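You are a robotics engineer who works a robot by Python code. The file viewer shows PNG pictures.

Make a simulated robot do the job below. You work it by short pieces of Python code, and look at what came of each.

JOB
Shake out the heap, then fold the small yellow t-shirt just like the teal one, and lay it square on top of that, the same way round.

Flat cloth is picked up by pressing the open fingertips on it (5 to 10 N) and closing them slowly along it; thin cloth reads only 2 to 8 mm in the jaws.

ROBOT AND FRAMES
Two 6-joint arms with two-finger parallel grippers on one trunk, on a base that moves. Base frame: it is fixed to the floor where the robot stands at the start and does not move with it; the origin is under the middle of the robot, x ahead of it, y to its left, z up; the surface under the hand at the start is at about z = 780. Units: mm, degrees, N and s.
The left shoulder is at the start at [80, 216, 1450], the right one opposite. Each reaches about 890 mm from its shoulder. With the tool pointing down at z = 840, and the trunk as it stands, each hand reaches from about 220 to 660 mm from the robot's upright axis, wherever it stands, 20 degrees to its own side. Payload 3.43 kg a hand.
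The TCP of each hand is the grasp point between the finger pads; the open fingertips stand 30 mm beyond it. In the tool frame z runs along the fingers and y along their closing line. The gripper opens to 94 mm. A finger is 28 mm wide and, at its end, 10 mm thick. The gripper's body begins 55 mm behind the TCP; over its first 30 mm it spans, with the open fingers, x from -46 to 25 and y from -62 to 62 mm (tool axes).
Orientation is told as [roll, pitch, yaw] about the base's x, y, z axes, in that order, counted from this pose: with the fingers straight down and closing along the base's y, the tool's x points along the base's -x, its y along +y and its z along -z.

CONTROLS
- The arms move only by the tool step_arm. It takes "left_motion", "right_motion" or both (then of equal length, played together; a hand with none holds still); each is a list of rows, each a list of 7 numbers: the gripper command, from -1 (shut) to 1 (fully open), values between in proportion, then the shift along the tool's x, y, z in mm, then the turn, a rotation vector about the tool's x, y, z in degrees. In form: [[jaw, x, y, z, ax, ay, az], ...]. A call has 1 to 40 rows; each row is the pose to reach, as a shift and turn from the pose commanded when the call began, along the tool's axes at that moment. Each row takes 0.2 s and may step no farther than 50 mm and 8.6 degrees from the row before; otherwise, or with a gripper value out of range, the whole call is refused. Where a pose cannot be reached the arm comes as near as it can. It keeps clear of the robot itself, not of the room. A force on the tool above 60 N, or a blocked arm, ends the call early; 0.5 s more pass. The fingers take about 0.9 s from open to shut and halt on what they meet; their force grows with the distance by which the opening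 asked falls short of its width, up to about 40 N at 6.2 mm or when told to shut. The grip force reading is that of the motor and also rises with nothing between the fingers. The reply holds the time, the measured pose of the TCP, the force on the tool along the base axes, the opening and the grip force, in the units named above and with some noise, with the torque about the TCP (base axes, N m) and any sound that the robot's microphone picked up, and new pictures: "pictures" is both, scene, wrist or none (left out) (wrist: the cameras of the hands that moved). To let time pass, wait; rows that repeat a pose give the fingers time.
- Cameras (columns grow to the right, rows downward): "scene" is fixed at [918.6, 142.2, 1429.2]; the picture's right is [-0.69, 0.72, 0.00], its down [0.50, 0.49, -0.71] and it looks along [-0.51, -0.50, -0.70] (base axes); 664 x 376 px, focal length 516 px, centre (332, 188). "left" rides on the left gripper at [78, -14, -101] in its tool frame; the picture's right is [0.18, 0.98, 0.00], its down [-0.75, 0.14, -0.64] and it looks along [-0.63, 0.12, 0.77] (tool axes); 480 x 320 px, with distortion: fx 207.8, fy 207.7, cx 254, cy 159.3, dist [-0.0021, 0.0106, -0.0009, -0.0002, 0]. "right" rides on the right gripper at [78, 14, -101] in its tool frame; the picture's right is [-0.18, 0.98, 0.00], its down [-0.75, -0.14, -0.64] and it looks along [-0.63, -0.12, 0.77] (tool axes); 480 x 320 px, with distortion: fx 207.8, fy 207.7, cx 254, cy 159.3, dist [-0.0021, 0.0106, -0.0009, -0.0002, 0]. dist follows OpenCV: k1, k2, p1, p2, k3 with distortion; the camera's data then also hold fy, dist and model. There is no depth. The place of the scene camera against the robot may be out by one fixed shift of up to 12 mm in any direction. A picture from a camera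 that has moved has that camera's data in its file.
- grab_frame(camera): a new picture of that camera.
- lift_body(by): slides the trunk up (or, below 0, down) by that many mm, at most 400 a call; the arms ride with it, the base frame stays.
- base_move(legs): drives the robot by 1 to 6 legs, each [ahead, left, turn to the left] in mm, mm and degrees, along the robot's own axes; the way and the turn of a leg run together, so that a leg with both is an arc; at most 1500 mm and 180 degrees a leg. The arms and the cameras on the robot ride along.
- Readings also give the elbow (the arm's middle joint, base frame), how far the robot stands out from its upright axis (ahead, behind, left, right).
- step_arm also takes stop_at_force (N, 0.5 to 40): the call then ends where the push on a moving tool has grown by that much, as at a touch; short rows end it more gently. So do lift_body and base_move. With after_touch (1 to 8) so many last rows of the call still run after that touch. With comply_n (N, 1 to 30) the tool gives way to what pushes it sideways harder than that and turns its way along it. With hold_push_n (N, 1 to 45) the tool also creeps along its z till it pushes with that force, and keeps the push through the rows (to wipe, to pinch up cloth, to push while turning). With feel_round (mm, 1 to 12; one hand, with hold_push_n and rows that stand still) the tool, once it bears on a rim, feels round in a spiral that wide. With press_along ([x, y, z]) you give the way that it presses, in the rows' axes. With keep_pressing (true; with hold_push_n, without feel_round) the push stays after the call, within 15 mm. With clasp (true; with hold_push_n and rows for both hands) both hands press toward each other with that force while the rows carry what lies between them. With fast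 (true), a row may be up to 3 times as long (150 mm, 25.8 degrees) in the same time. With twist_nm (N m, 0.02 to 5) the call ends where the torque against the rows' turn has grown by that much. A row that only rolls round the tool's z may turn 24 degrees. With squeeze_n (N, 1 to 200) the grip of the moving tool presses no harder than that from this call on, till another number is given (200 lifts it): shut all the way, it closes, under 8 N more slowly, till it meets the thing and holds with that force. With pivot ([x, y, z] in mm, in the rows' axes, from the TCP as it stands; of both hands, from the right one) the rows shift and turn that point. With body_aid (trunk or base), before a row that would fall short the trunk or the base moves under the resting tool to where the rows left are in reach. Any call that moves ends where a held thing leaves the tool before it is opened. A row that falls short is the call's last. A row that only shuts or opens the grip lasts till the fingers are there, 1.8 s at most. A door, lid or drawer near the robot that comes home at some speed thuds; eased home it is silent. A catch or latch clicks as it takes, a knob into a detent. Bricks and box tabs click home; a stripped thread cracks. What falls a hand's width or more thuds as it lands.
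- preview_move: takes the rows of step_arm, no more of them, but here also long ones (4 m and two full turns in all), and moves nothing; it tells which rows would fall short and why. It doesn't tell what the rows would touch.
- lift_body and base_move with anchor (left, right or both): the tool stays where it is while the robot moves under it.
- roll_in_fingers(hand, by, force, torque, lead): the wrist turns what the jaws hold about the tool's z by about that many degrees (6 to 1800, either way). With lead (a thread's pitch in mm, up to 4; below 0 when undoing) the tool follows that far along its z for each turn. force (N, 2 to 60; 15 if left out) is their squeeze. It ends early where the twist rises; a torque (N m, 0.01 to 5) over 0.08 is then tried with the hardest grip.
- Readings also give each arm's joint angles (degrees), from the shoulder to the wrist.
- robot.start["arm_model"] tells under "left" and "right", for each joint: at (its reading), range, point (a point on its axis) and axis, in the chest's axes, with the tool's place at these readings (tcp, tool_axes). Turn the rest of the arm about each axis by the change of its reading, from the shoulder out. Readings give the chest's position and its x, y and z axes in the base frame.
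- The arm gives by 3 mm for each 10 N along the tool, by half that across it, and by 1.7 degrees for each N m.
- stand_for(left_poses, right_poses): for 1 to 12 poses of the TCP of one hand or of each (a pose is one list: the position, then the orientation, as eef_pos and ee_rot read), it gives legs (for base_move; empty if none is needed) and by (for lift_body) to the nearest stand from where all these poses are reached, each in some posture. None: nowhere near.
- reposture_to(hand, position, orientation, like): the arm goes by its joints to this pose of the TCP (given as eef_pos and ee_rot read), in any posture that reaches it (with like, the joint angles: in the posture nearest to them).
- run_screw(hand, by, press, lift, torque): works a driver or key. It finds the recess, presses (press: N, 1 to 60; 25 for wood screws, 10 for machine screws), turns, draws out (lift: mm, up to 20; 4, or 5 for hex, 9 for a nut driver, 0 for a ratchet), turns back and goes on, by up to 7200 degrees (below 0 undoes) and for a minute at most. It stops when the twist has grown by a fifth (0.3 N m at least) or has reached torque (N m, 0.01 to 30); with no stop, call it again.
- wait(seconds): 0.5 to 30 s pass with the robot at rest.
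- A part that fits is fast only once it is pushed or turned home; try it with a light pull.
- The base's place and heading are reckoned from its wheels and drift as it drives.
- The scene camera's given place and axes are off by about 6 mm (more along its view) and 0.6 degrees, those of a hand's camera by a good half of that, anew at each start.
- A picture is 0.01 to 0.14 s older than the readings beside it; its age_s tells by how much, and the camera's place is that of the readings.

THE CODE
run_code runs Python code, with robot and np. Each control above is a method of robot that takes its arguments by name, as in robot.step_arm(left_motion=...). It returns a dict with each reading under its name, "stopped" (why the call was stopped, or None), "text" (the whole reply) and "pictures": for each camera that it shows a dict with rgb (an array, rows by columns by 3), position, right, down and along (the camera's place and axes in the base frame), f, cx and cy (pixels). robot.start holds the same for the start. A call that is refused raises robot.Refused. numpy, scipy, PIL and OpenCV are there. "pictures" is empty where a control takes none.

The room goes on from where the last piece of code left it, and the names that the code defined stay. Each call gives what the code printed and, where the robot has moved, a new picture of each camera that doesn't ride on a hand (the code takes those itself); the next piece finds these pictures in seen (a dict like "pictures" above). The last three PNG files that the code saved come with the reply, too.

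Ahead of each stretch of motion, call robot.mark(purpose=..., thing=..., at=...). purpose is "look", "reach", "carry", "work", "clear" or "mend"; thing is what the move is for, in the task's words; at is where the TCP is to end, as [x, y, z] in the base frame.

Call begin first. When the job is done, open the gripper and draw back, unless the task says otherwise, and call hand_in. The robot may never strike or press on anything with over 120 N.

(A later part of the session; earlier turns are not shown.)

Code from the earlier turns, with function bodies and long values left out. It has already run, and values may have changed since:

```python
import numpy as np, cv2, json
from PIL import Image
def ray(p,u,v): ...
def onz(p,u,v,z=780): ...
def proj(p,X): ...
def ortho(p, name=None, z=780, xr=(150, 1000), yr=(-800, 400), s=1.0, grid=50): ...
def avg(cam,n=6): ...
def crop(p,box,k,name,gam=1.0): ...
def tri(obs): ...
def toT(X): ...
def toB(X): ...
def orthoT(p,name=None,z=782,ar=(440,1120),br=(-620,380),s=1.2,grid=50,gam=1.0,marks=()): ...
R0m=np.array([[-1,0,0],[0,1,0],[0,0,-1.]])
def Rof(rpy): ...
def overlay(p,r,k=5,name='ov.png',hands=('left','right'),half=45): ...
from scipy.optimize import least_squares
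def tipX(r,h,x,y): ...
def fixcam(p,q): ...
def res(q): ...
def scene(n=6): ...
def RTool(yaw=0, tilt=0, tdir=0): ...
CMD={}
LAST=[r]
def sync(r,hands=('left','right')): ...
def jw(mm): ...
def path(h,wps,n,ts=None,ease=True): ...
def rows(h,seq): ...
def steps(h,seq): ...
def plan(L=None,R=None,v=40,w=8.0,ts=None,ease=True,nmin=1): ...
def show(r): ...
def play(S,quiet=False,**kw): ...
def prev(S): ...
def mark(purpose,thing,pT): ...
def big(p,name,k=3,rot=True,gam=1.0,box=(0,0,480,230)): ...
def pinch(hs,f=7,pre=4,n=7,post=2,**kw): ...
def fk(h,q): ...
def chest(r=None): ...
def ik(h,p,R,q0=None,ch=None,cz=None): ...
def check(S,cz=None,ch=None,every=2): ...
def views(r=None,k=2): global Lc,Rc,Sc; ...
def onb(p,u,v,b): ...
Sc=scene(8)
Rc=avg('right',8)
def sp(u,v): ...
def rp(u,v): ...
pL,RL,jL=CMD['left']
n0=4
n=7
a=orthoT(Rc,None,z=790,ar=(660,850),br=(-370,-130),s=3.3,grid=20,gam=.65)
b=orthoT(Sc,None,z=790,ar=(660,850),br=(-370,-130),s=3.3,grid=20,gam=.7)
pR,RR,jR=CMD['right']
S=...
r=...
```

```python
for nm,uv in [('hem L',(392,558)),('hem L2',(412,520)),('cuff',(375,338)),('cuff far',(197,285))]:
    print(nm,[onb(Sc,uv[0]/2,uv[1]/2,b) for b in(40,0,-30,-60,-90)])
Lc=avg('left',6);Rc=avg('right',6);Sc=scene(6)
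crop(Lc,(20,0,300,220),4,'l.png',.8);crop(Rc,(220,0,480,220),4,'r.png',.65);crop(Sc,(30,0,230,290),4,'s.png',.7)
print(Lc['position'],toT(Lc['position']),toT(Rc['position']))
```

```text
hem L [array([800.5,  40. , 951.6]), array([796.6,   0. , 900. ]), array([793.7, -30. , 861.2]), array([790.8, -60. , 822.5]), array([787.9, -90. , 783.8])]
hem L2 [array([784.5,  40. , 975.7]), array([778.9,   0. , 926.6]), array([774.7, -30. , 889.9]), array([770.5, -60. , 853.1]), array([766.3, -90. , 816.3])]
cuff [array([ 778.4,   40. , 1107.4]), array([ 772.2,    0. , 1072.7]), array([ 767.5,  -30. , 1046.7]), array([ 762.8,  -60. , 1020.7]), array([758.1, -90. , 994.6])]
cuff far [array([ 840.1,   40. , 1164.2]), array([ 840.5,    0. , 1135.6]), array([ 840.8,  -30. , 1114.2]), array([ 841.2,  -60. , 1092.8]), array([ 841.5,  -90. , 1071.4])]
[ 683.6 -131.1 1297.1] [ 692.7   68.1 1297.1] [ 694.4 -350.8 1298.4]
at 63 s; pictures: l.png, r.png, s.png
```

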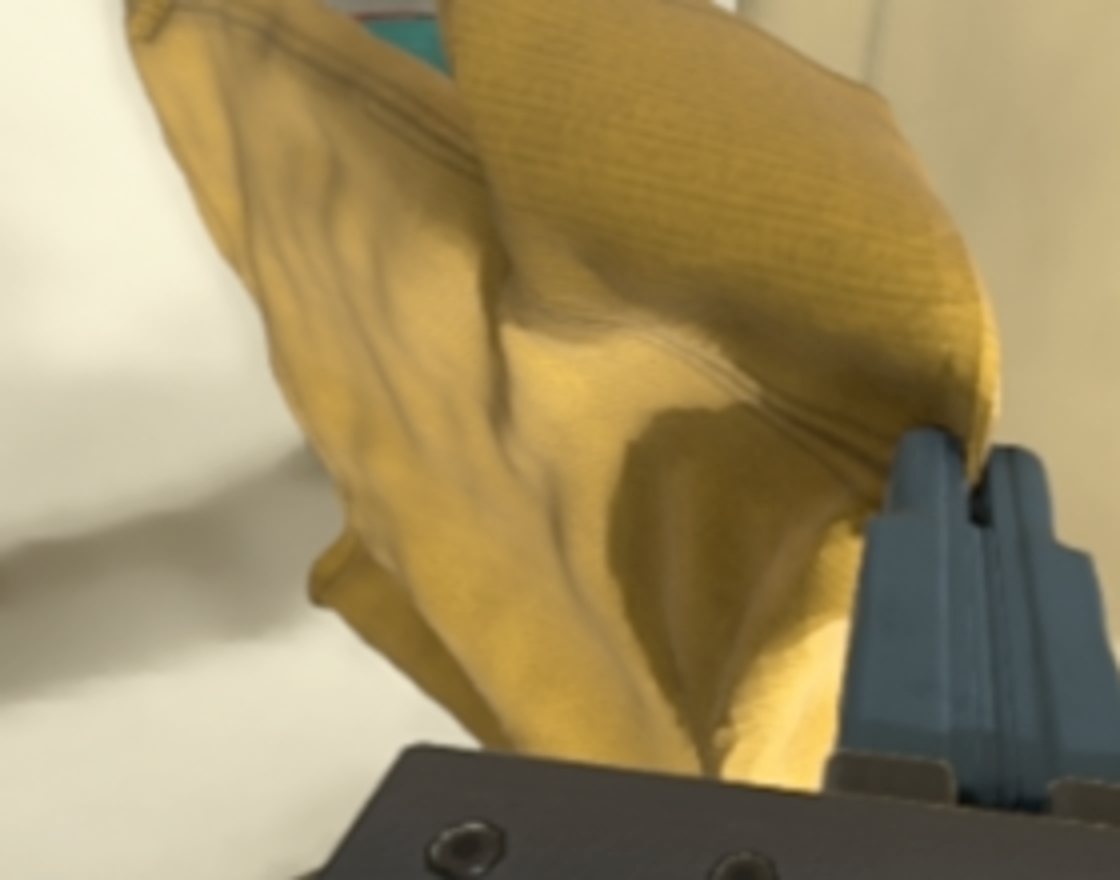

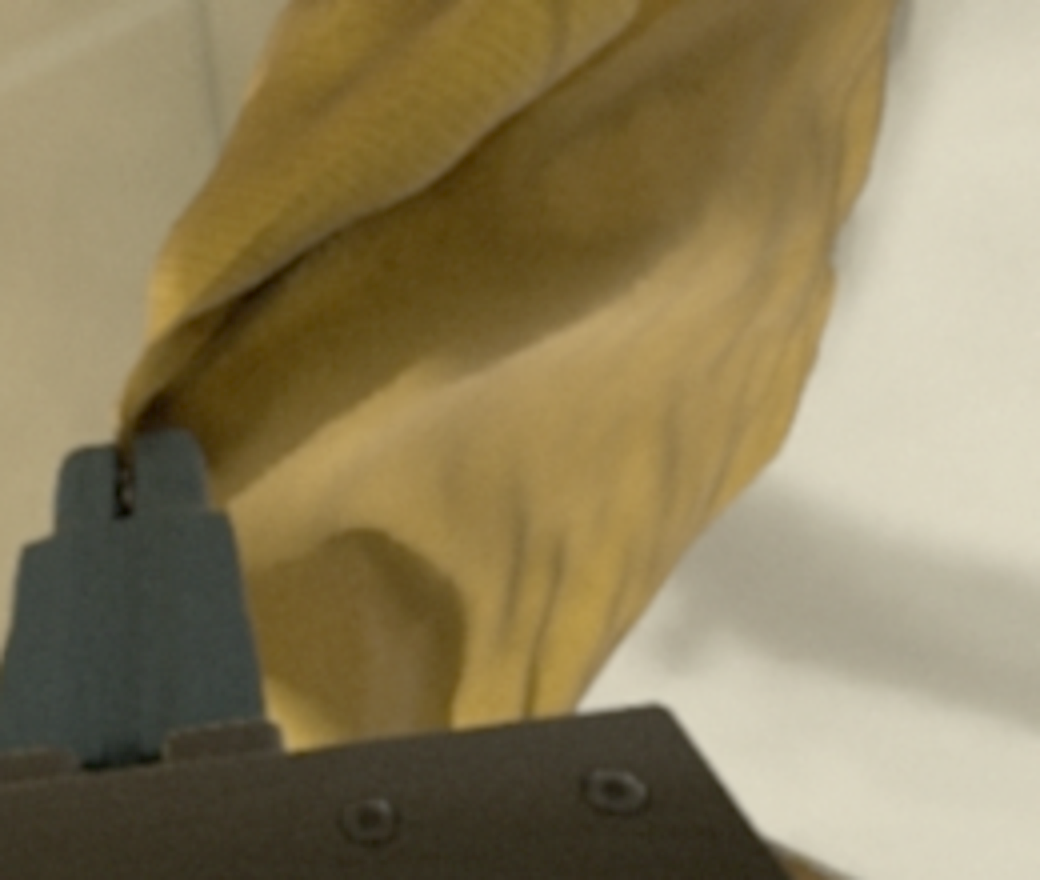

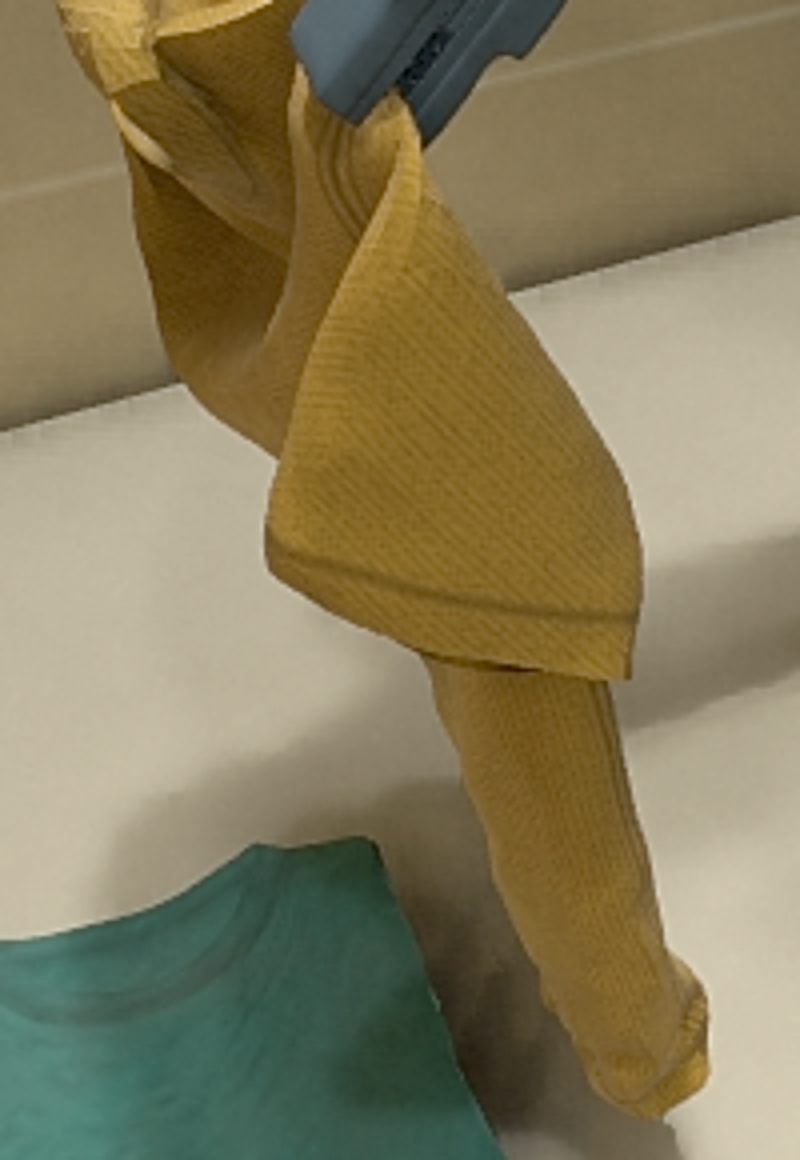

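```python
key=[(795,1280,3),(770,1205,6),(805,1285,8),(770,1205,8),(800,1280,8),(785,1245,8),(785,1245,8)]
S={'left':[(np.array([a,-18+d,z]),CMD['left'][1],-1) for a,z,d in key],'right':[(np.array([a,-266-d,z]),CMD['right'][1],-1) for a,z,d in key]}
check(S,every=1)
mark("work","shake out the yellow t-shirt",[785,-10,1245])
r=play(S,fast=True)
views()
```

```text
left err [0 0 0 0 0 0 0 0] 
  min [ -15.     7.9    0.   135.9   -5.4 -112.4  -80.1] max [-13.1  24.4   0.  138.9  -4.2 -99.  -78. ]
right err [0 0 0 0 0 0 0 0] 
  min [ -10.7    7.4    0.   136.6   -1.9 -112.8  -81.6] max [ -9.2  24.1   0.  139.7  -0.8 -99.1 -80.6]
arm gap [267 273 277 277 277 277 277 277]
left T [ 783.1  -11.  1242.8] cmd [ 785  -10 1245] F [ 0.2 -0.6 -2. ] w 2.2 g 40.6 q [ -14.2   15.4    0.   138.8   -5.5 -106.3  -79.1]
right T [ 785.2 -272.2 1241.9] cmd [ 785 -274 1245] F [0.4 0.2 0.3] w 2.1 g 40.2 q [ -10.4   15.3    0.   138.8   -1.6 -106.1  -81.2]
t 65.5 stopped None chest 1450.0
at 68 s; pictures: scene, hands.png, scene2.png
```

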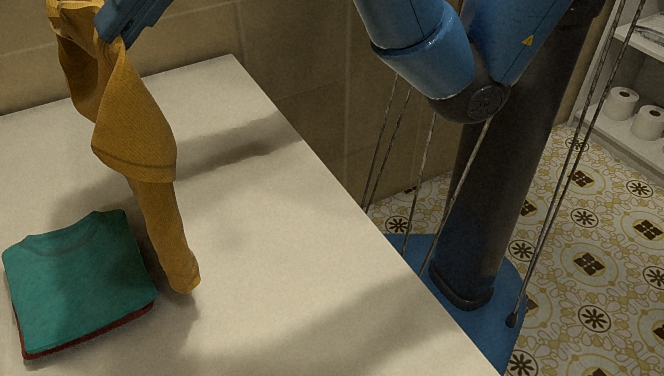

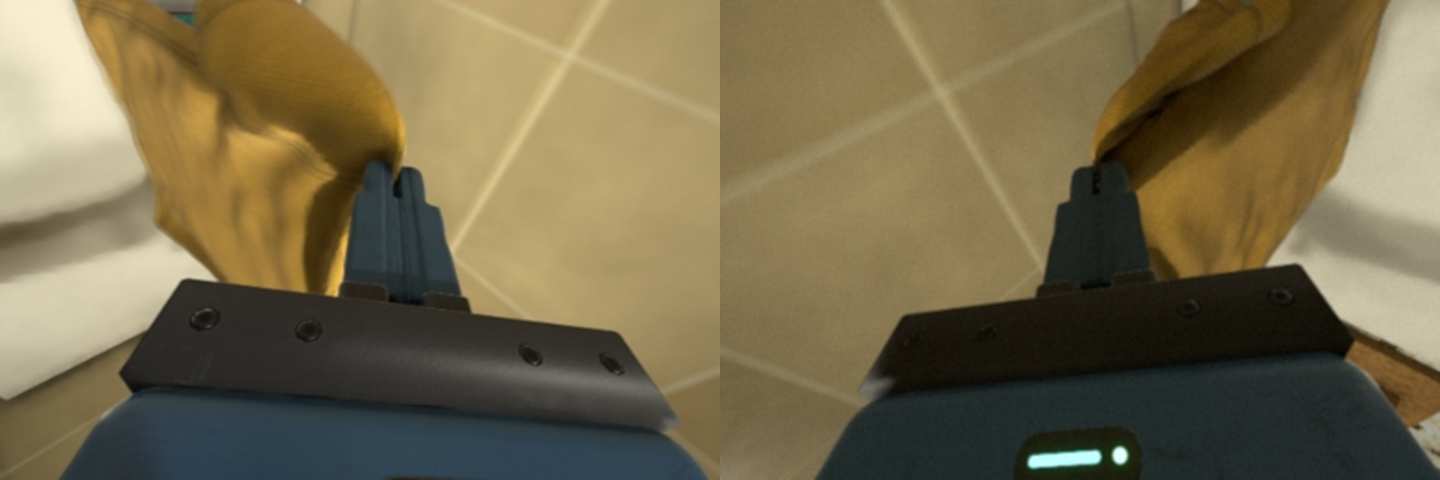

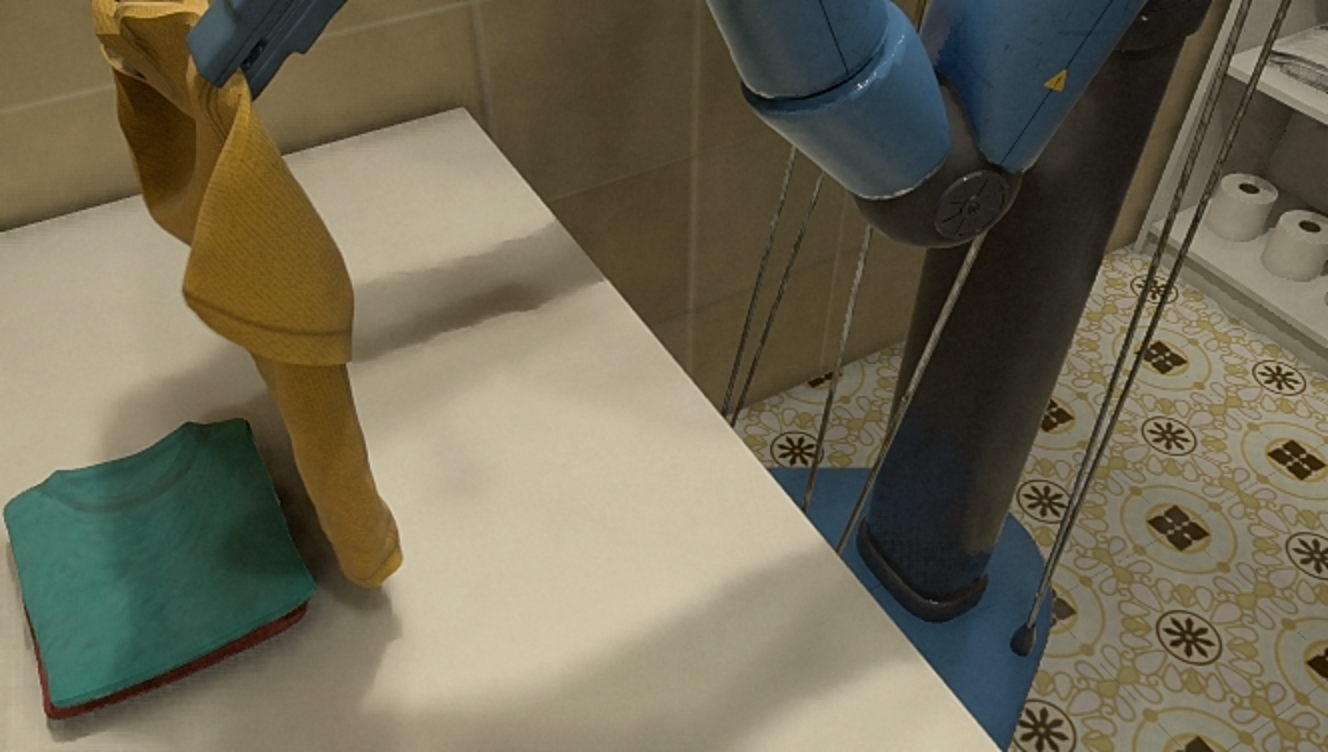

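```python
def Rz(d):
    c,s=np.cos(np.radians(d)),np.sin(np.radians(d));return np.array([[c,-s,0],[s,c,0],[0,0,1.]])
def aik(h,p,R,base):
    # base=(a,b,heading,chest z); returns joints (left-arm sign convention for J1,J5,J7), margin, points
    a,b,hd,cz=base;sg=1 if h=='left' else -1
    sh=np.array([a,b,cz])+Rz(hd)@[79.7,sg*215.7,0]
    W=p-205*R[:,2];d=W-sh;rho=np.hypot(d[0],d[1]);az=np.degrees(np.arctan2(d[1],d[0]))
    D=np.hypot(rho,d[2]);L1,L2=364.4,319.8
    over=max(0,D-(L1+L2-3));D=min(D,L1+L2-3)
    bend=np.degrees(np.arccos(np.clip((D*D-L1*L1-L2*L2)/(2*L1*L2),-1,1)))
    up=np.degrees(np.arctan2(rho,-d[2]))-np.degrees(np.arccos(np.clip((D*D+L1*L1-L2*L2)/(2*D*L1),-1,1)))
    q2=up-5.83;q4=bend+12.49;f=np.radians(q2+q4)
    er=np.array([np.cos(np.radians(az)),np.sin(np.radians(az)),0])
    E=sh+L1*(er*np.sin(np.radians(up))+np.array([0,0,-np.cos(np.radians(up))]))
    fa=er*np.sin(f)+np.array([0,0,-np.cos(f)])
    q6=np.degrees(np.arccos(np.clip(fa@R[:,2],-1,1)))
    q1=(az-hd+180)%360-180
    mg=min(107-abs(q1),q2+66,124-q2,147-q4,q4-22,115-q6)-over
    return (q1,q2,q4,q6),mg,(sh,E,W)
def balls(p,R,pts):
    sh,E,W=pts
    P=[np.linspace(sh,E,6),np.linspace(E,W,9),np.array([W+R[:,2]*t for t in(0,35,70,95)])]
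    r=[np.full(6,58.),np.linspace(55,45,9),np.array([48,42,42,42.])]
    G=np.array([[0,y,z] for y in(-36,0,36) for z in(-78,-100)]+[[-30,0,-80],[50,0,-110],[82,0,-108],[0,0,-40],[0,0,-12],[0,0,14]],float)
    P.append(p+G@R.T);r.append(np.array([30]*6+[24,18,26,24,22,18.]))
    return np.concatenate(P),np.concatenate(r)
def clearance(pl,Rl,pr,Rr,base):
    ql,ml,Pl=aik('left',pl,Rl,base);qr,mr,Pr=aik('right',pr,Rr,base)
    A,ra=balls(pl,Rl,Pl);B,rb=balls(pr,Rr,Pr)
    g=(np.linalg.norm(A[:,None]-B[None],axis=-1)-ra[:,None]-rb[None]).min()
    C=np.concatenate([A[4:],B[4:]]);rc=np.concatenate([ra[4:],rb[4:]])
    col=(np.hypot(C[:,0]-base[0],C[:,1]-base[1])-rc-130).min()
    return ml,mr,g,col
def RT2(yaw,tv):
    t=np.hypot(*tv);return RTool(yaw,t,np.degrees(np.arctan2(tv[1],tv[0])))
from scipy.optimize import minimize
def best(pl,yl,pr,yr,base,pref=(0,0,0,0),wt=.02):
    pl=np.array(pl,float);pr=np.array(pr,float);pref=np.array(pref,float)
    def f(x):
        ml,mr,g,col=clearance(pl,RT2(yl,x[:2]),pr,RT2(yr,x[2:]),base)
        return np.concatenate([[max(0,4-ml),max(0,4-mr),.4*max(0,25-g),.4*max(0,15-col)],wt*(x-pref)])
    b=None
    for x0 in (pref,np.array([20,-15,20,15.])):
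        s=least_squares(f,x0+.01,bounds=(-60,60),max_nfev=25,diff_step=1e-2,x_scale=10)
        if b is None or s.cost<b.cost:b=s
    return b.x,np.array(clearance(pl,RT2(yl,b.x[:2]),pr,RT2(yr,b.x[2:]),base)),b.cost
c,hd=chest();B0=(c[0],c[1],hd,c[2]);print(B0,aik('left',*CMD['left'][:2],B0)[:2],clearance(*CMD['left'][:2],*CMD['right'][:2],B0))
def hands(c,ang,z,half=132):
    w=np.array([np.sin(np.radians(ang)),-np.cos(np.radians(ang))])
    return [*(c-w*half),z],ang-90,[*(c+w*half),z],ang+90
import time;t0=time.time()
for ang,H in((90,(680,-250)),(78,(660,-205))):
  u=np.array([np.cos(np.radians(ang)),np.sin(np.radians(ang))]);H=np.array(H,float)
  out=[]
  for bb in(-130,-200,-270):
    for hd in(0,20,35,50):
      for cz in (1450,):
        base=(257,bb,hd,cz)
        rs=[best(*hands(H+u*s,ang,z),base) for s,z in((0,1150),(180,990),(360,825))]
        out.append((sum(x[2] for x in rs),base,rs))
  out.sort(key=lambda x:x[0])
  for o in out[:4]:
    print(ang,round(o[0],1),o[1]);[print('    ',x[0],x[1]) for x in o[2]]
print(time.time()-t0)
```

```text
(np.float64(257.0829427171455), np.float64(-129.95653336363227), np.float64(-0.13290259431821738), np.float64(1450.0)) ((np.float64(-13.929136483662148), np.float64(15.983013768774333), np.float64(138.43286448841314), np.float64(106.52309594421762)), np.float64(8.476904055782384)) (np.float64(8.476904055782384), np.float64(7.84435701968232), np.float64(172.93264274712573), np.float64(76.80605142715933))
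90 1.5 (257, -270, 50, 1450)
     [ 22.4 -56.8  21.1  37.6] [24.6  3.9 24.9 13. ]
     [ 3.5 -1.9  1.1  1. ] [ 4.   4.  68.8 15. ]
     [0.  0.  6.7 8.3] [ 33.    4.  122.7  55.8]
90 1.5 (257, -200, 35, 1450)
     [-16.8 -59.1  22.6  49.3] [ 8.5  9.6 24.1 14. ]
     [ 4.8 -1.6  0.4  0.3] [ 4.  4. 55. 18.]
     [0.  0.  7.9 9. ] [ 28.9   4.  114.9  44.4]
90 4.5 (257, -130, 20, 1450)
     [-25.7 -45.8  38.4  54.3] [ 3.9 22.  19.2 12.9]
     [ 4.6 -2.9  0.   0. ] [ 4.   5.1 34.8 18.1]
     [ 0.   0.  10.4 10.5] [ 28.5   4.  102.3  42. ]
90 5.2 (257, -270, 35, 1450)
     [ 15.5 -36.   27.7  16.9] [ 5.9  4.  33.6 14.9]
     [ 5.2 -0.5  0.   0. ] [ 4.   7.2 85.4 34.3]
     [ 0.   0.  26.2 36.7] [ 29.6   1.1 124.5  57.4]
78 0.9 (257, -130, 20, 1450)
     [  5.7 -37.3  30.   13.8] [ 4.   4.  38.9 14.9]
     [ 5.1 -2.   0.   0. ] [ 4.   6.8 87.4 37. ]
     [-0.  -0.  30.3 28.2] [ 28.8   4.  124.   51.2]
78 0.9 (257, -200, 35, 1450)
     [ 14.6 -34.9  26.7  23.2] [ 3.8  3.5 67.9 14.2]
     [ 4.8 -0.4  0.   0. ] [  4.    5.1 103.   31.3]
     [ 0.   0.  21.3 21.9] [ 32.4   4.  130.3  71.6]
78 1.2 (257, -130, 35, 1450)
     [ -1.4 -57.3  28.7  31.8] [15.6  4.  25.  13.5]
     [ 4.2 -1.9  1.6  1.1] [ 4.   4.  72.2 18.5]
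     [0.  0.  6.8 6.5] [ 31.1   4.  127.3  51.9]
78 8.7 (257, -270, 50, 1450)
     [ 24.4 -26.8  23.8  23.2] [ 4.2  0.5 82.1 10.1]
     [1.9 0.8 0.  0. ] [  4.    4.2 112.2  27.4]
     [ 0.   0.  18.3 20. ] [ 12.9   4.  135.1 105.8]
3.179457902908325
at 68 s; pictures: none, as the robot has not moved
```

```python
ang=85;H=np.array([670,-238.]);u=np.array([np.cos(np.radians(ang)),np.sin(np.radians(ang))])
lay=[hands(H+u*s,ang,z) for s,z in((-10,1165),(180,990),(360,825))]
folds=[([530,40,813],-90,[525,-205,813],90),([700,40,830],-90,[640,-215,830],90),([880,10,813],-90,[815,-230,813],90),([680,30,830],-90,[700,-220,830],90)]
trans=[([635,120,815],0,[765,108,815],180),([870,-275,1200],0,[1005,-275,1200],180),([870,-90,1020],0,[1005,-90,1020],180),([870,-262,850],0,[1005,-262,850],180)]
for bb in(-130,-170,-210):
  for hd in(15,22,30,38):
    row=[]
    row.append(round(sum(best(*p,(257,bb,hd,1450))[2] for p in lay),1))
    for ps in(folds,trans):
        row.append([round(sum(best(*p,(257,bb,hd,cz))[2] for p in ps),1) for cz in(1450,1330,1240)])
    print(bb,hd,[np.array(x) for x in row])
```

```text
-130 15 [array(1.), array([0.2, 0. , 0.6]), array([558.4,   0.7,   0.9])]
-130 22 [array(1.4), array([143.2,   0. ,   1.1]), array([1357.4,    0.9,    1.2])]
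-130 30 [array(14.6), array([769.1,   0.1,  20. ]), array([2626.6,    2.9,    1.5])]
-130 38 [array(154.6), array([1870.1,    0.4,   22.5]), array([4231.3,  292.5,    1.9])]
-170 15 [array(94.8), array([0.2, 0. , 0.3]), array([170.1,   0.6,   0.9])]
-170 22 [array(0.9), array([95.5,  0. ,  0.7]), array([698.6,   0.7,   1.1])]
-170 30 [array(1.3), array([659.8,   0.1,   1.7]), array([1686.5,    1. ,    1.2])]
-170 38 [array(21.9), array([1720. ,    0.2,   17.8]), array([3039.4,   43.4,    1.6])]
-210 15 [array(620.7), array([0.2, 0. , 0.2]), array([72.3,  0.7,  1. ])]
-210 22 [array(115.), array([78. ,  0. ,  0.2]), array([292.6,   0.6,   0.9])]
-210 30 [array(0.9), array([618.4,   0.1,   0.8]), array([1026. ,    0.8,    1.2])]
-210 38 [array(1.2), array([1672.9,    0.2,    3.2]), array([2143.2,    1.2,    1.4])]
at 68 s; pictures: none, as the robot has not moved
```

```python
mark("carry","yellow t-shirt",[722,147,1245])
r=robot.base_move(legs=[[0,0,18]]);LAST[0]=r;sync(r);show(r)
def curbase():
    c,hd=chest();return (c[0],c[1],hd,c[2])
B0=curbase();print(np.array(B0))
def yawtilt(R):
    z=R[:,2];t=np.degrees(np.arccos(np.clip(-z[2],-1,1)));td=np.degrees(np.arctan2(z[1],z[0]))
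    M=RTool(0,t,td);Y=R0m@M.T@R@R0m.T
    return np.degrees(np.arctan2(Y[1,0],Y[0,0])),t*np.array([np.cos(np.radians(td)),np.sin(np.radians(td))])
def optpath(keys,base,free_end=True,wt=.012,ws=.05,endtilt=None,gap=28):
    # keys: list of (pl,yl,pr,yr); tilts are chosen smoothly from the present ones
    x0=np.concatenate([yawtilt(CMD['left'][1])[1],yawtilt(CMD['right'][1])[1]])
    init=np.array([best(*k,base)[0] for k in keys])
    def f(X):
        X=X.reshape(-1,4);o=[];prev=x0;pk=None
        for k,x in zip(keys,X):
            ml,mr,g,col=clearance(np.array(k[0],float),RT2(k[1],x[:2]),np.array(k[2],float),RT2(k[3],x[2:]),base)
            o+=[max(0,4-ml),max(0,4-mr),.4*max(0,gap-g),.4*max(0,10-col)]+list(wt*x)+list(ws*(x-prev));prev=x
        if endtilt is not None:o+=list(.2*(X[-1]-endtilt))
        return np.array(o)
    s=least_squares(f,init.ravel()+.01,bounds=(-62,62),max_nfev=25,diff_step=1e-2,x_scale=10)
    return s.x.reshape(-1,4)
def report(S,base=None):
    base=base or curbase()
    a=np.array([clearance(l[0],l[1],r_[0],r_[1],base) for l,r_ in zip(S['left'],S['right'])])
    for n,c in zip(('mL','mR','gap','col'),a.T):print(n,np.round(c).astype(int))
mid=(CMD['left'][0]+CMD['right'][0])/2;print(mid)
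ctr=[((745,-90),35,1235),((710,-200),58,1210),((672,-250),78,1172),(H+u*25,85,1125),(H+u*120,85,1045),(H+u*215,85,960),(H+u*300,85,880),(H+u*365,85,824)]
keys=[hands(np.array(c,float),a,z,133) for c,a,z in ctr]
X=optpath(keys,B0);print(X)
S=plan(L=[(k[0],RT2(k[1],x[:2]),-1) for k,x in zip(keys,X)],R=[(k[2],RT2(k[3],x[2:]),-1) for k,x in zip(keys,X)],ts=np.cumsum([1.2,1.3,1.1,1,1,1,1,.9]),v=38)
print(len(S['left']));report(S);check(S,every=3);prev(S)
print(np.round([np.linalg.norm(l[0]-r_[0]) for l,r_ in zip(S['left'],S['right'])]))
```

```text
left T [ 720.7  146.  1242.9] cmd [ 720.7  146.  1242.9] F [ 0.8 -0.4 -2.4] w 2.2 g 39.8 q [ -14.2   15.4    0.   138.8   -5.5 -106.3  -79.2]
right T [ 803.9 -101.6 1241.9] cmd [ 803.9 -101.6 1241.9] F [-1.9  1.1 -1.9] w 2.1 g 39.6 q [ -10.4   15.3    0.   138.8   -1.6 -106.   -81.2]
t 69.4 stopped None chest 1450.0
[ 257.6 -130.9   17.7 1450. ]
[ 762.3   22.2 1242.4]
[[ 36.2 -32.6  34.5  31. ]
 [ 29.8 -28.5  36.7  22.4]
 [ -7.2 -44.5  32.5  20.3]
 [ -0.7 -36.6  23.6  17.4]
 [ 10.2 -11.6   9.5   6.7]
 [  0.   -0.    0.    0. ]
 [  0.    0.    0.    0. ]
 [  0.    0.   19.7  19.5]]
60
mL [ 7  5  3  2  0 -1 -1 -1  0  1  3  4  3  3  2  2  1  2  2  2  0 -2 -2  0
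  1  3  4  4  4  5  5  5  4  3  2  2  3  4  4  4  4  4  4  4  7  9 11 13
 15 17 19 20 22 23 24 25 26 27 28 29]
mR [ 8  8  8  8  7  7  7  6  6  5  4  4  3  3  2  2  2  3  3  4  4  4  3  3
  3  4  4  3  3  3  4  4  3  3  3  4  4  4  6  7  8 10 12 14 17 20 23 27
 28 22 14 15 15 15 14 13 11  9  7  4]
gap [174 179 185 191 197 204 210 213 212 210 209 205 201 198 194 190 175 158
 139 122 107  87  67  49  34  26  24  23  22  22  23  25  29  34  33  34
  37  41  47  51  56  63  70  67  71  74  79  84  89  95 102 103 104 106
 107 107 108 109 108 108]
col [76 77 78 79 79 80 79 78 76 74 70 65 59 53 46 40 34 28 22 16 14 12 10  9
 10 13 14 13 12 13 13 15 13 13 13 14 15 16 21 25 28 31 34 36 39 42 43 44
 45 44 43 43 42 42 41 41 41 40 40 40]
left err [0 0 2 0 0 0 0 4 0 0 0 0 0 0 0 0 0 0 0 0 0] 
  min [ -52.2   -9.4    0.    93.9   -3.3 -115.   -76.7] max [-10.4  16.7   0.  145.3  40.9 -86.4  46.5]
right err [0 0 0 0 0 0 0 0 0 0 0 0 0 0 0 0 0 0 0 0 0] 
  min [ -26.7    7.4    0.    25.6    0.  -112.6 -160.9] max [ 24.3  38.9   0.  139.4  29.5 -35.  -82.4]
arm gap [277 289 303 314 313 296 250 205 162 150 138 133 149 166 167 174 188 202
 204 204 204]
left hand would fall short: row 15, 16 (row 15: joint 5 at its end (1 is at the shoulder); short by 11.0 mm and 4.0 degrees; another posture of the arm reaches the last pose; with body_aid the robot looks for a place from which the rows are in reach)
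[262. 263. 264. 264. 265. 266. 266. 267. 267. 267. 266. 265. 265. 265.
 265. 265. 265. 266. 266. 266. 265. 264. 264. 264. 265. 266. 266. 266.
 266. 266. 266. 266. 266. 266. 266. 266. 266. 266. 266. 266. 266. 266.
 266. 266. 266. 266. 266. 266. 266. 266. 266. 266. 266. 266. 266. 266.
 266. 266. 266. 266.]
at 71 s; pictures: scene
```

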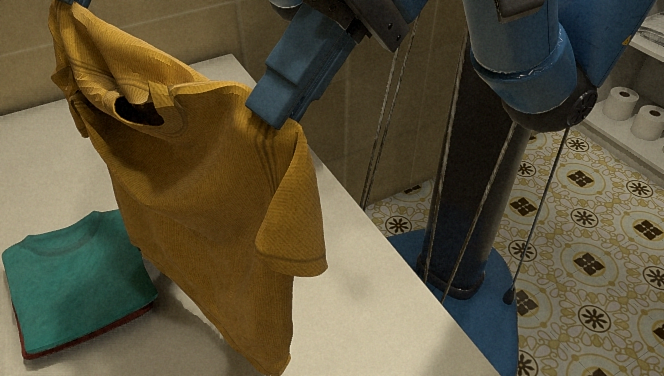

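```python
Sc=scene(8);crop(Sc,(30,0,350,376),3,'s.png',.7)
Lc=avg('left',3);Rc=avg('right',3)
Image.fromarray(np.hstack([np.array(Image.fromarray(p['rgb']).resize((720,480),Image.BICUBIC)) for p in(Lc,Rc)])).save('hands.png')
def onplane(p,uv,P0,n):
    d=toT(ray(p,*uv));o=toT(p['position']);return o+d*((P0-o)@n)/(d@n)
n=np.array([np.cos(np.radians(17.7)),np.sin(np.radians(17.7)),0])
tipL=CMD['left'][0]+25*CMD['left'][1][:,2];tipR=CMD['right'][0]+25*CMD['right'][1][:,2];print(tipL,tipR)
for nm,uv in [('hemL',(283,375)),('hemR',(160,272)),('collarR',(116,95)),('collarL',(168,88)),('cuff',(325,272))]:
    print(nm,[onplane(Sc,uv,tipL+n*k,n) for k in(-20,0,30)])
```

```text
[ 739.   149.4 1226.2] [ 820.5  -93.4 1225.2]
hemL [array([735.2,  95.5, 751.1]), array([745.7, 128.2, 821.7]), array([761.6, 177.2, 927.8])]
hemR [array([ 830.6, -203.5,  695.5]), array([ 831.2, -139.5,  772. ]), array([832. , -43.5, 886.7])]
collarR [array([ 806.4, -127.7, 1098. ]), array([ 809.5,  -71.6, 1132.4]), array([ 814.2,   12.4, 1184. ])]
collarL [array([ 768.7,   -9.7, 1162.9]), array([ 775.8,   34. , 1190.6]), array([ 786.4,   99.6, 1232. ])]
cuff [array([ 710. ,  174.5, 1063. ]), array([ 723.2,  198.9, 1101.1]), array([ 742.9,  235.6, 1158.2])]
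at 72 s; pictures: s.png, hands.png
```

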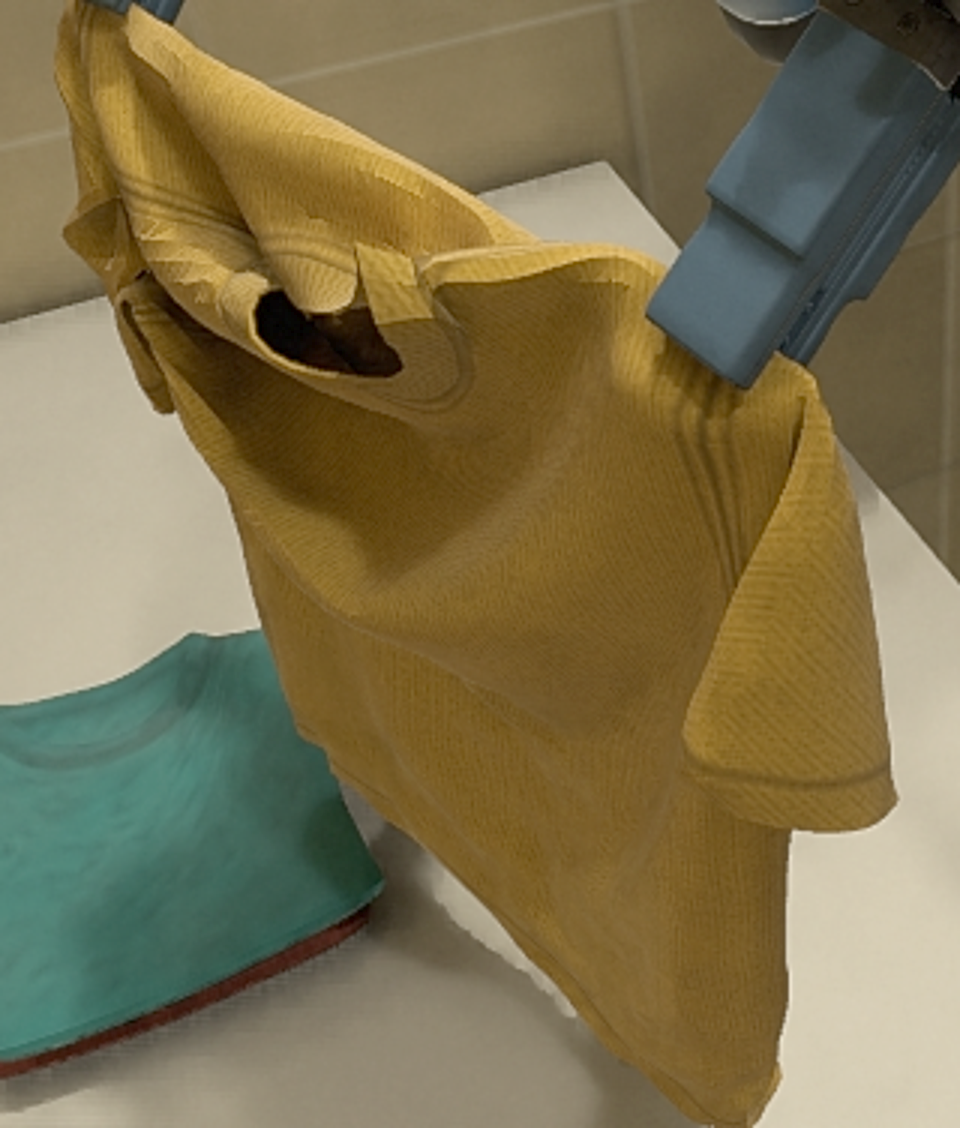

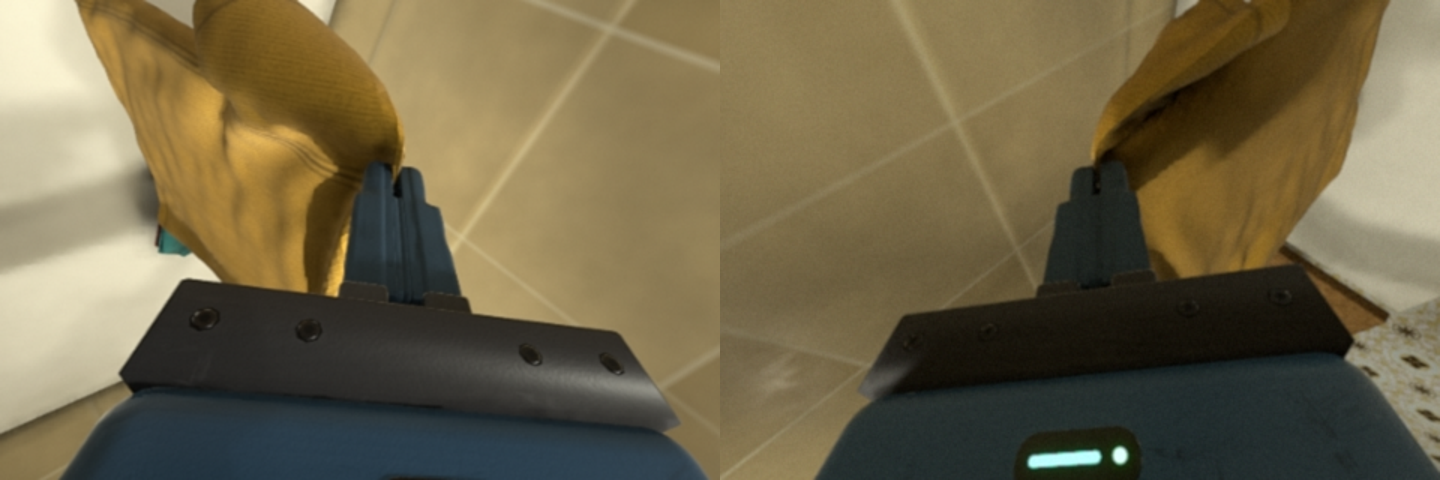

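```python
def optpath(keys,base,wt=.012,ws=.06,endtilt=None,gap=24,mg=6,x0=None):
    if x0 is None:x0=np.concatenate([yawtilt(CMD['left'][1])[1],yawtilt(CMD['right'][1])[1]])
    init=np.array([best(*k,base)[0] for k in keys])
    def f(X):
        X=X.reshape(-1,4);o=[];prev=x0
        for k,x in zip(keys,X):
            ml,mr,g,col=clearance(np.array(k[0],float),RT2(k[1],x[:2]),np.array(k[2],float),RT2(k[3],x[2:]),base)
            o+=[max(0,mg-ml),max(0,mg-mr),.4*max(0,gap-g),.4*max(0,5-col)]+list(wt*x)+list(ws*(x-prev));prev=x
        if endtilt is not None:o+=list(.2*(X[-1]-endtilt))
        return np.array(o)
    s=least_squares(f,init.ravel()+.01,bounds=(-62,62),max_nfev=25,diff_step=1e-2,x_scale=10)
    return s.x.reshape(-1,4)
H=np.array([672,-245.])
ctr=[((762,-60),28,1236),((745,-140),42,1222),((718,-205),57,1204),((692,-246),70,1188),((677,-252),80,1170),(H+u*30,85,1130),(H+u*95,85,1072),(H+u*165,85,1010),(H+u*235,85,955),(H+u*300,85,905),(H+u*365,85,872)]
keys=[hands(np.array(c,float),a,z,134) for c,a,z in ctr]
X=optpath(keys,B0);print(X)
S=plan(L=[(k[0],RT2(k[1],x[:2]),-1) for k,x in zip(keys,X)],R=[(k[2],RT2(k[3],x[2:]),-1) for k,x in zip(keys,X)],ts=np.cumsum([1,1,1,1,1,1,1,1,1,1,1]),v=40,w=8.4)
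print(len(S['left']));report(S);check(S,every=3);prev(S)
```

```text
[[ 41.9 -22.5  37.9  26.4]
 [ 33.  -32.7  37.5  25.5]
 [ 27.  -32.6  37.1  23.1]
 [ 12.1 -40.1  35.9  22.4]
 [  1.1 -41.7  32.2  24.8]
 [  5.7 -33.8  25.2  20.5]
 [  9.3 -21.5  15.6  12.2]
 [  7.1  -9.2   5.7   5.3]
 [  1.5  -3.2   5.1   5.1]
 [  0.5  -2.2   6.4   6.3]
 [  0.4  -2.    8.7   8.5]]
39
mL [ 7  5  4  4  5  5  4  4  5  5  4  5  4  4  6  6  6  6  6  6  6  5  5  6
  6  6  6  7  7  7 10 12 14 15 17 18 19 20 20]
mR [ 8  8  8  7  6  6  6  6  6  6  6  6  6  6  6  6  6  6  5  5  6  6  6  6
  7  7  9 13 16 20 24 28 32 36 31 25 19 13  6]
gap [178 189 200 211 213 209 204 199 194 185 160 135 111  86  65  49  34  25
  21  23  28  39  42  43  46  53  60  69  80  88  91  94  97 100 105 109
 112 115 118]
col [77 79 80 79 76 71 65 57 50 41 32 24 18 14 11  9  7  7  6  7  8  9 13 17
 21 25 29 33 37 40 43 44 44 43 42 42 41 40 40]
left err [0 0 0 0 0 0 0 0 0 0 0 0 0 0] 
  min [ -53.8   -9.5    0.   103.4   -0.9 -111.1  -74.9] max [-10.4  15.9   0.  142.3  30.9 -94.8  46.3]
right err [0 0 0 0 0 0 0 0 0 0 0 0 0 0] 
  min [ -26.     7.6    0.    27.7    0.2 -109.8 -160.7] max [ 27.7  43.2   0.  138.9  29.2 -58.6 -83.3]
arm gap [280 303 311 290 226 177 147 138 160 180 188 199 209 215]
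every row is in reach
at 72 s; pictures: scene
```

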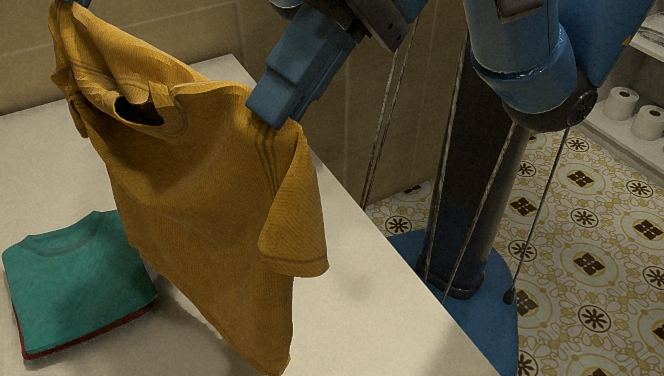

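```python
def at_tip(p,R,d=22): return np.array(p,float)-[0,0,d]-d*R[:,2]
ctr2=[((c[0]+9,c[1]),a,z+(4 if z>1150 else 0)) for c,a,z in ctr[:3]]+ctr[3:]
keys=[hands(np.array(c,float),a,z,130) for c,a,z in ctr2]
X=optpath(keys,B0)
for it in range(2):
    k2=[(at_tip(k[0],RT2(k[1],x[:2])),k[1],at_tip(k[2],RT2(k[3],x[2:])),k[3]) for k,x in zip(keys,X)]
    X=optpath(k2,B0,mg=5)
k2=[(at_tip(k[0],RT2(k[1],x[:2])),k[1],at_tip(k[2],RT2(k[3],x[2:])),k[3]) for k,x in zip(keys,X)]
S=plan(L=[(k[0],RT2(k[1],x[:2]),-1) for k,x in zip(k2,X)],R=[(k[2],RT2(k[3],x[2:]),-1) for k,x in zip(k2,X)],ts=np.arange(1,12),v=40,w=8.4)
print(len(S['left']));report(S)
n=len(S['left']);idx=sorted(set(np.linspace(0,n-1,min(n,40)).round().astype(int)))
t=robot.preview_move(**{h+'_motion':rows(h,[S[h][i] for i in idx]) for h in S})['text'];print(t)
if 'every row' in t:
    mark("work","lay the yellow t-shirt flat, front down",S['left'][-1][0])
    r=play(S);views()
```

```text
47
mL [ 7  5  3  3  3  4  4  4  4  4  4  3  3  4  3  2  3  4  5  4  5  5  5  5
  6  5  4  4  5  4  4  5  5  5  5  5  7  9 11 13 14 16 17 18 19 19 20]
mR [ 8  8  7  7  6  5  5  4  4  5  5  4  4  5  5  5  5  5  5  4  4  5  4  4
  5  4  4  4  5  4  4  5  7  9 12 14 18 21 25 28 25 22 19 16 12  9  5]
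gap [179 190 201 212 224 223 221 217 212 206 200 194 170 146 126 112  94  77
  63  48  36  28  24  24  26  32  34  39  42  43  46  51  57  64  72  68
  70  74  79  85  90  94  97 101 104 106 107]
col [78 80 82 83 83 81 75 68 60 52 44 37 30 22 17 15 14 14 14 13 13 14 13 13
 14 13 13 15 16 18 21 24 28 31 35 39 41 43 44 44 43 43 42 42 41 41 41]
every row is in reach
left T [573.4 130.9 872.1] cmd [574.3 129.9 872. ] F [-0.5  0.7  0.7] w 2.2 g 40.4 q [-11.9  -7.8   0.  102.9   0.2 -95.  -11.1]
right T [830.  105.3 872.1] cmd [830.6 104.6 871.7] F [-1.  -0.6 -0.7] w 2.2 g 40.0 q [ -26.2   42.9    0.    28.7   -0.1  -61.6 -131.1]
t 82.3 stopped None chest 1450.0
at 83 s; pictures: scene, hands.png, scene2.png
```

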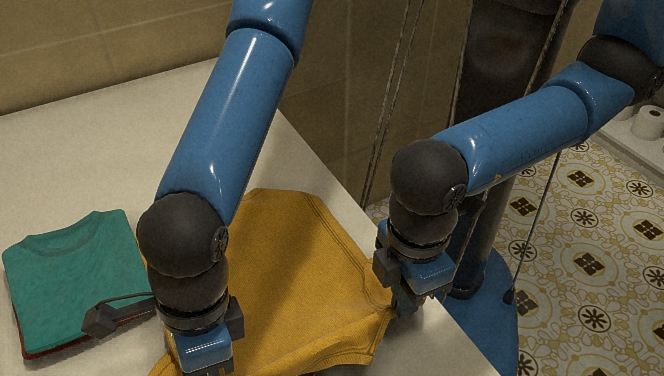

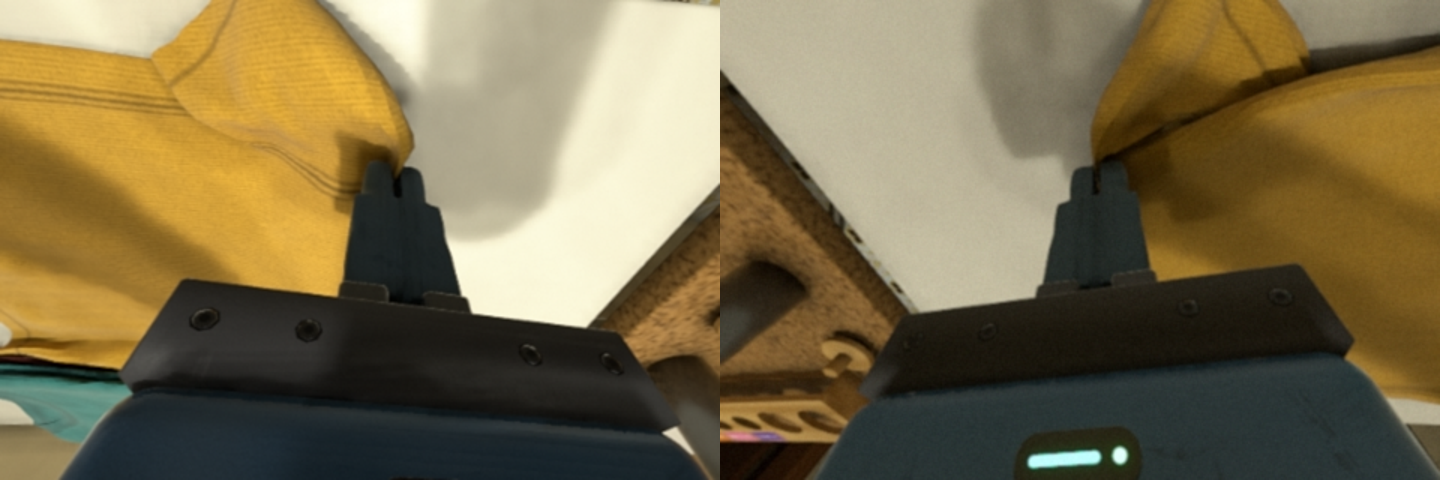

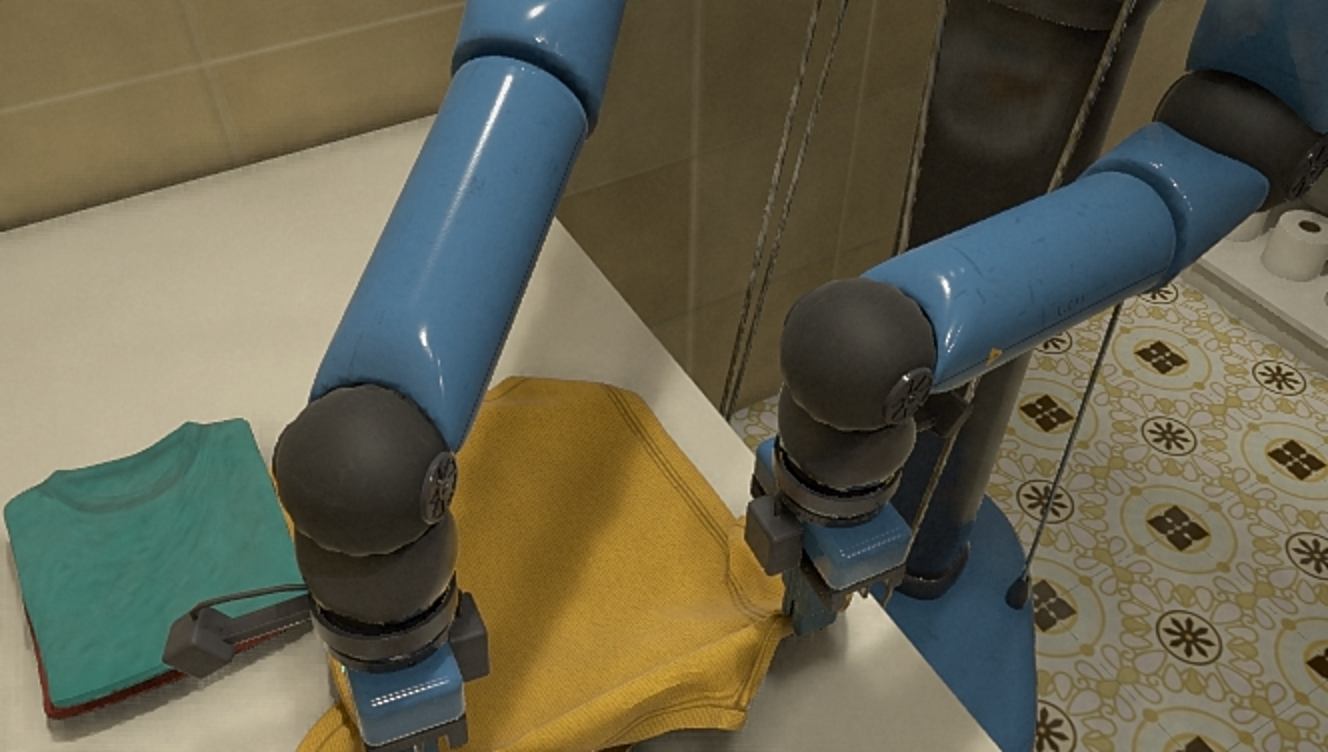

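```python
Sc=scene(8);crop(Sc,(130,170,430,376),4,'s.png',.7)
orthoT(Sc,'o.png',z=787,ar=(480,900),br=(-320,200),s=2.4,gam=.75)
Lc=avg('left',4);Rc=avg('right',4)
a=orthoT(Lc,None,z=788,ar=(460,960),br=(-330,200),s=1.4);b=orthoT(Rc,None,z=788,ar=(460,960),br=(-330,200),s=1.4,gam=.7)
Image.fromarray(np.hstack([a,b])).save('o2.png')
```

```text
at 83 s; pictures: s.png, o.png, o2.png
```

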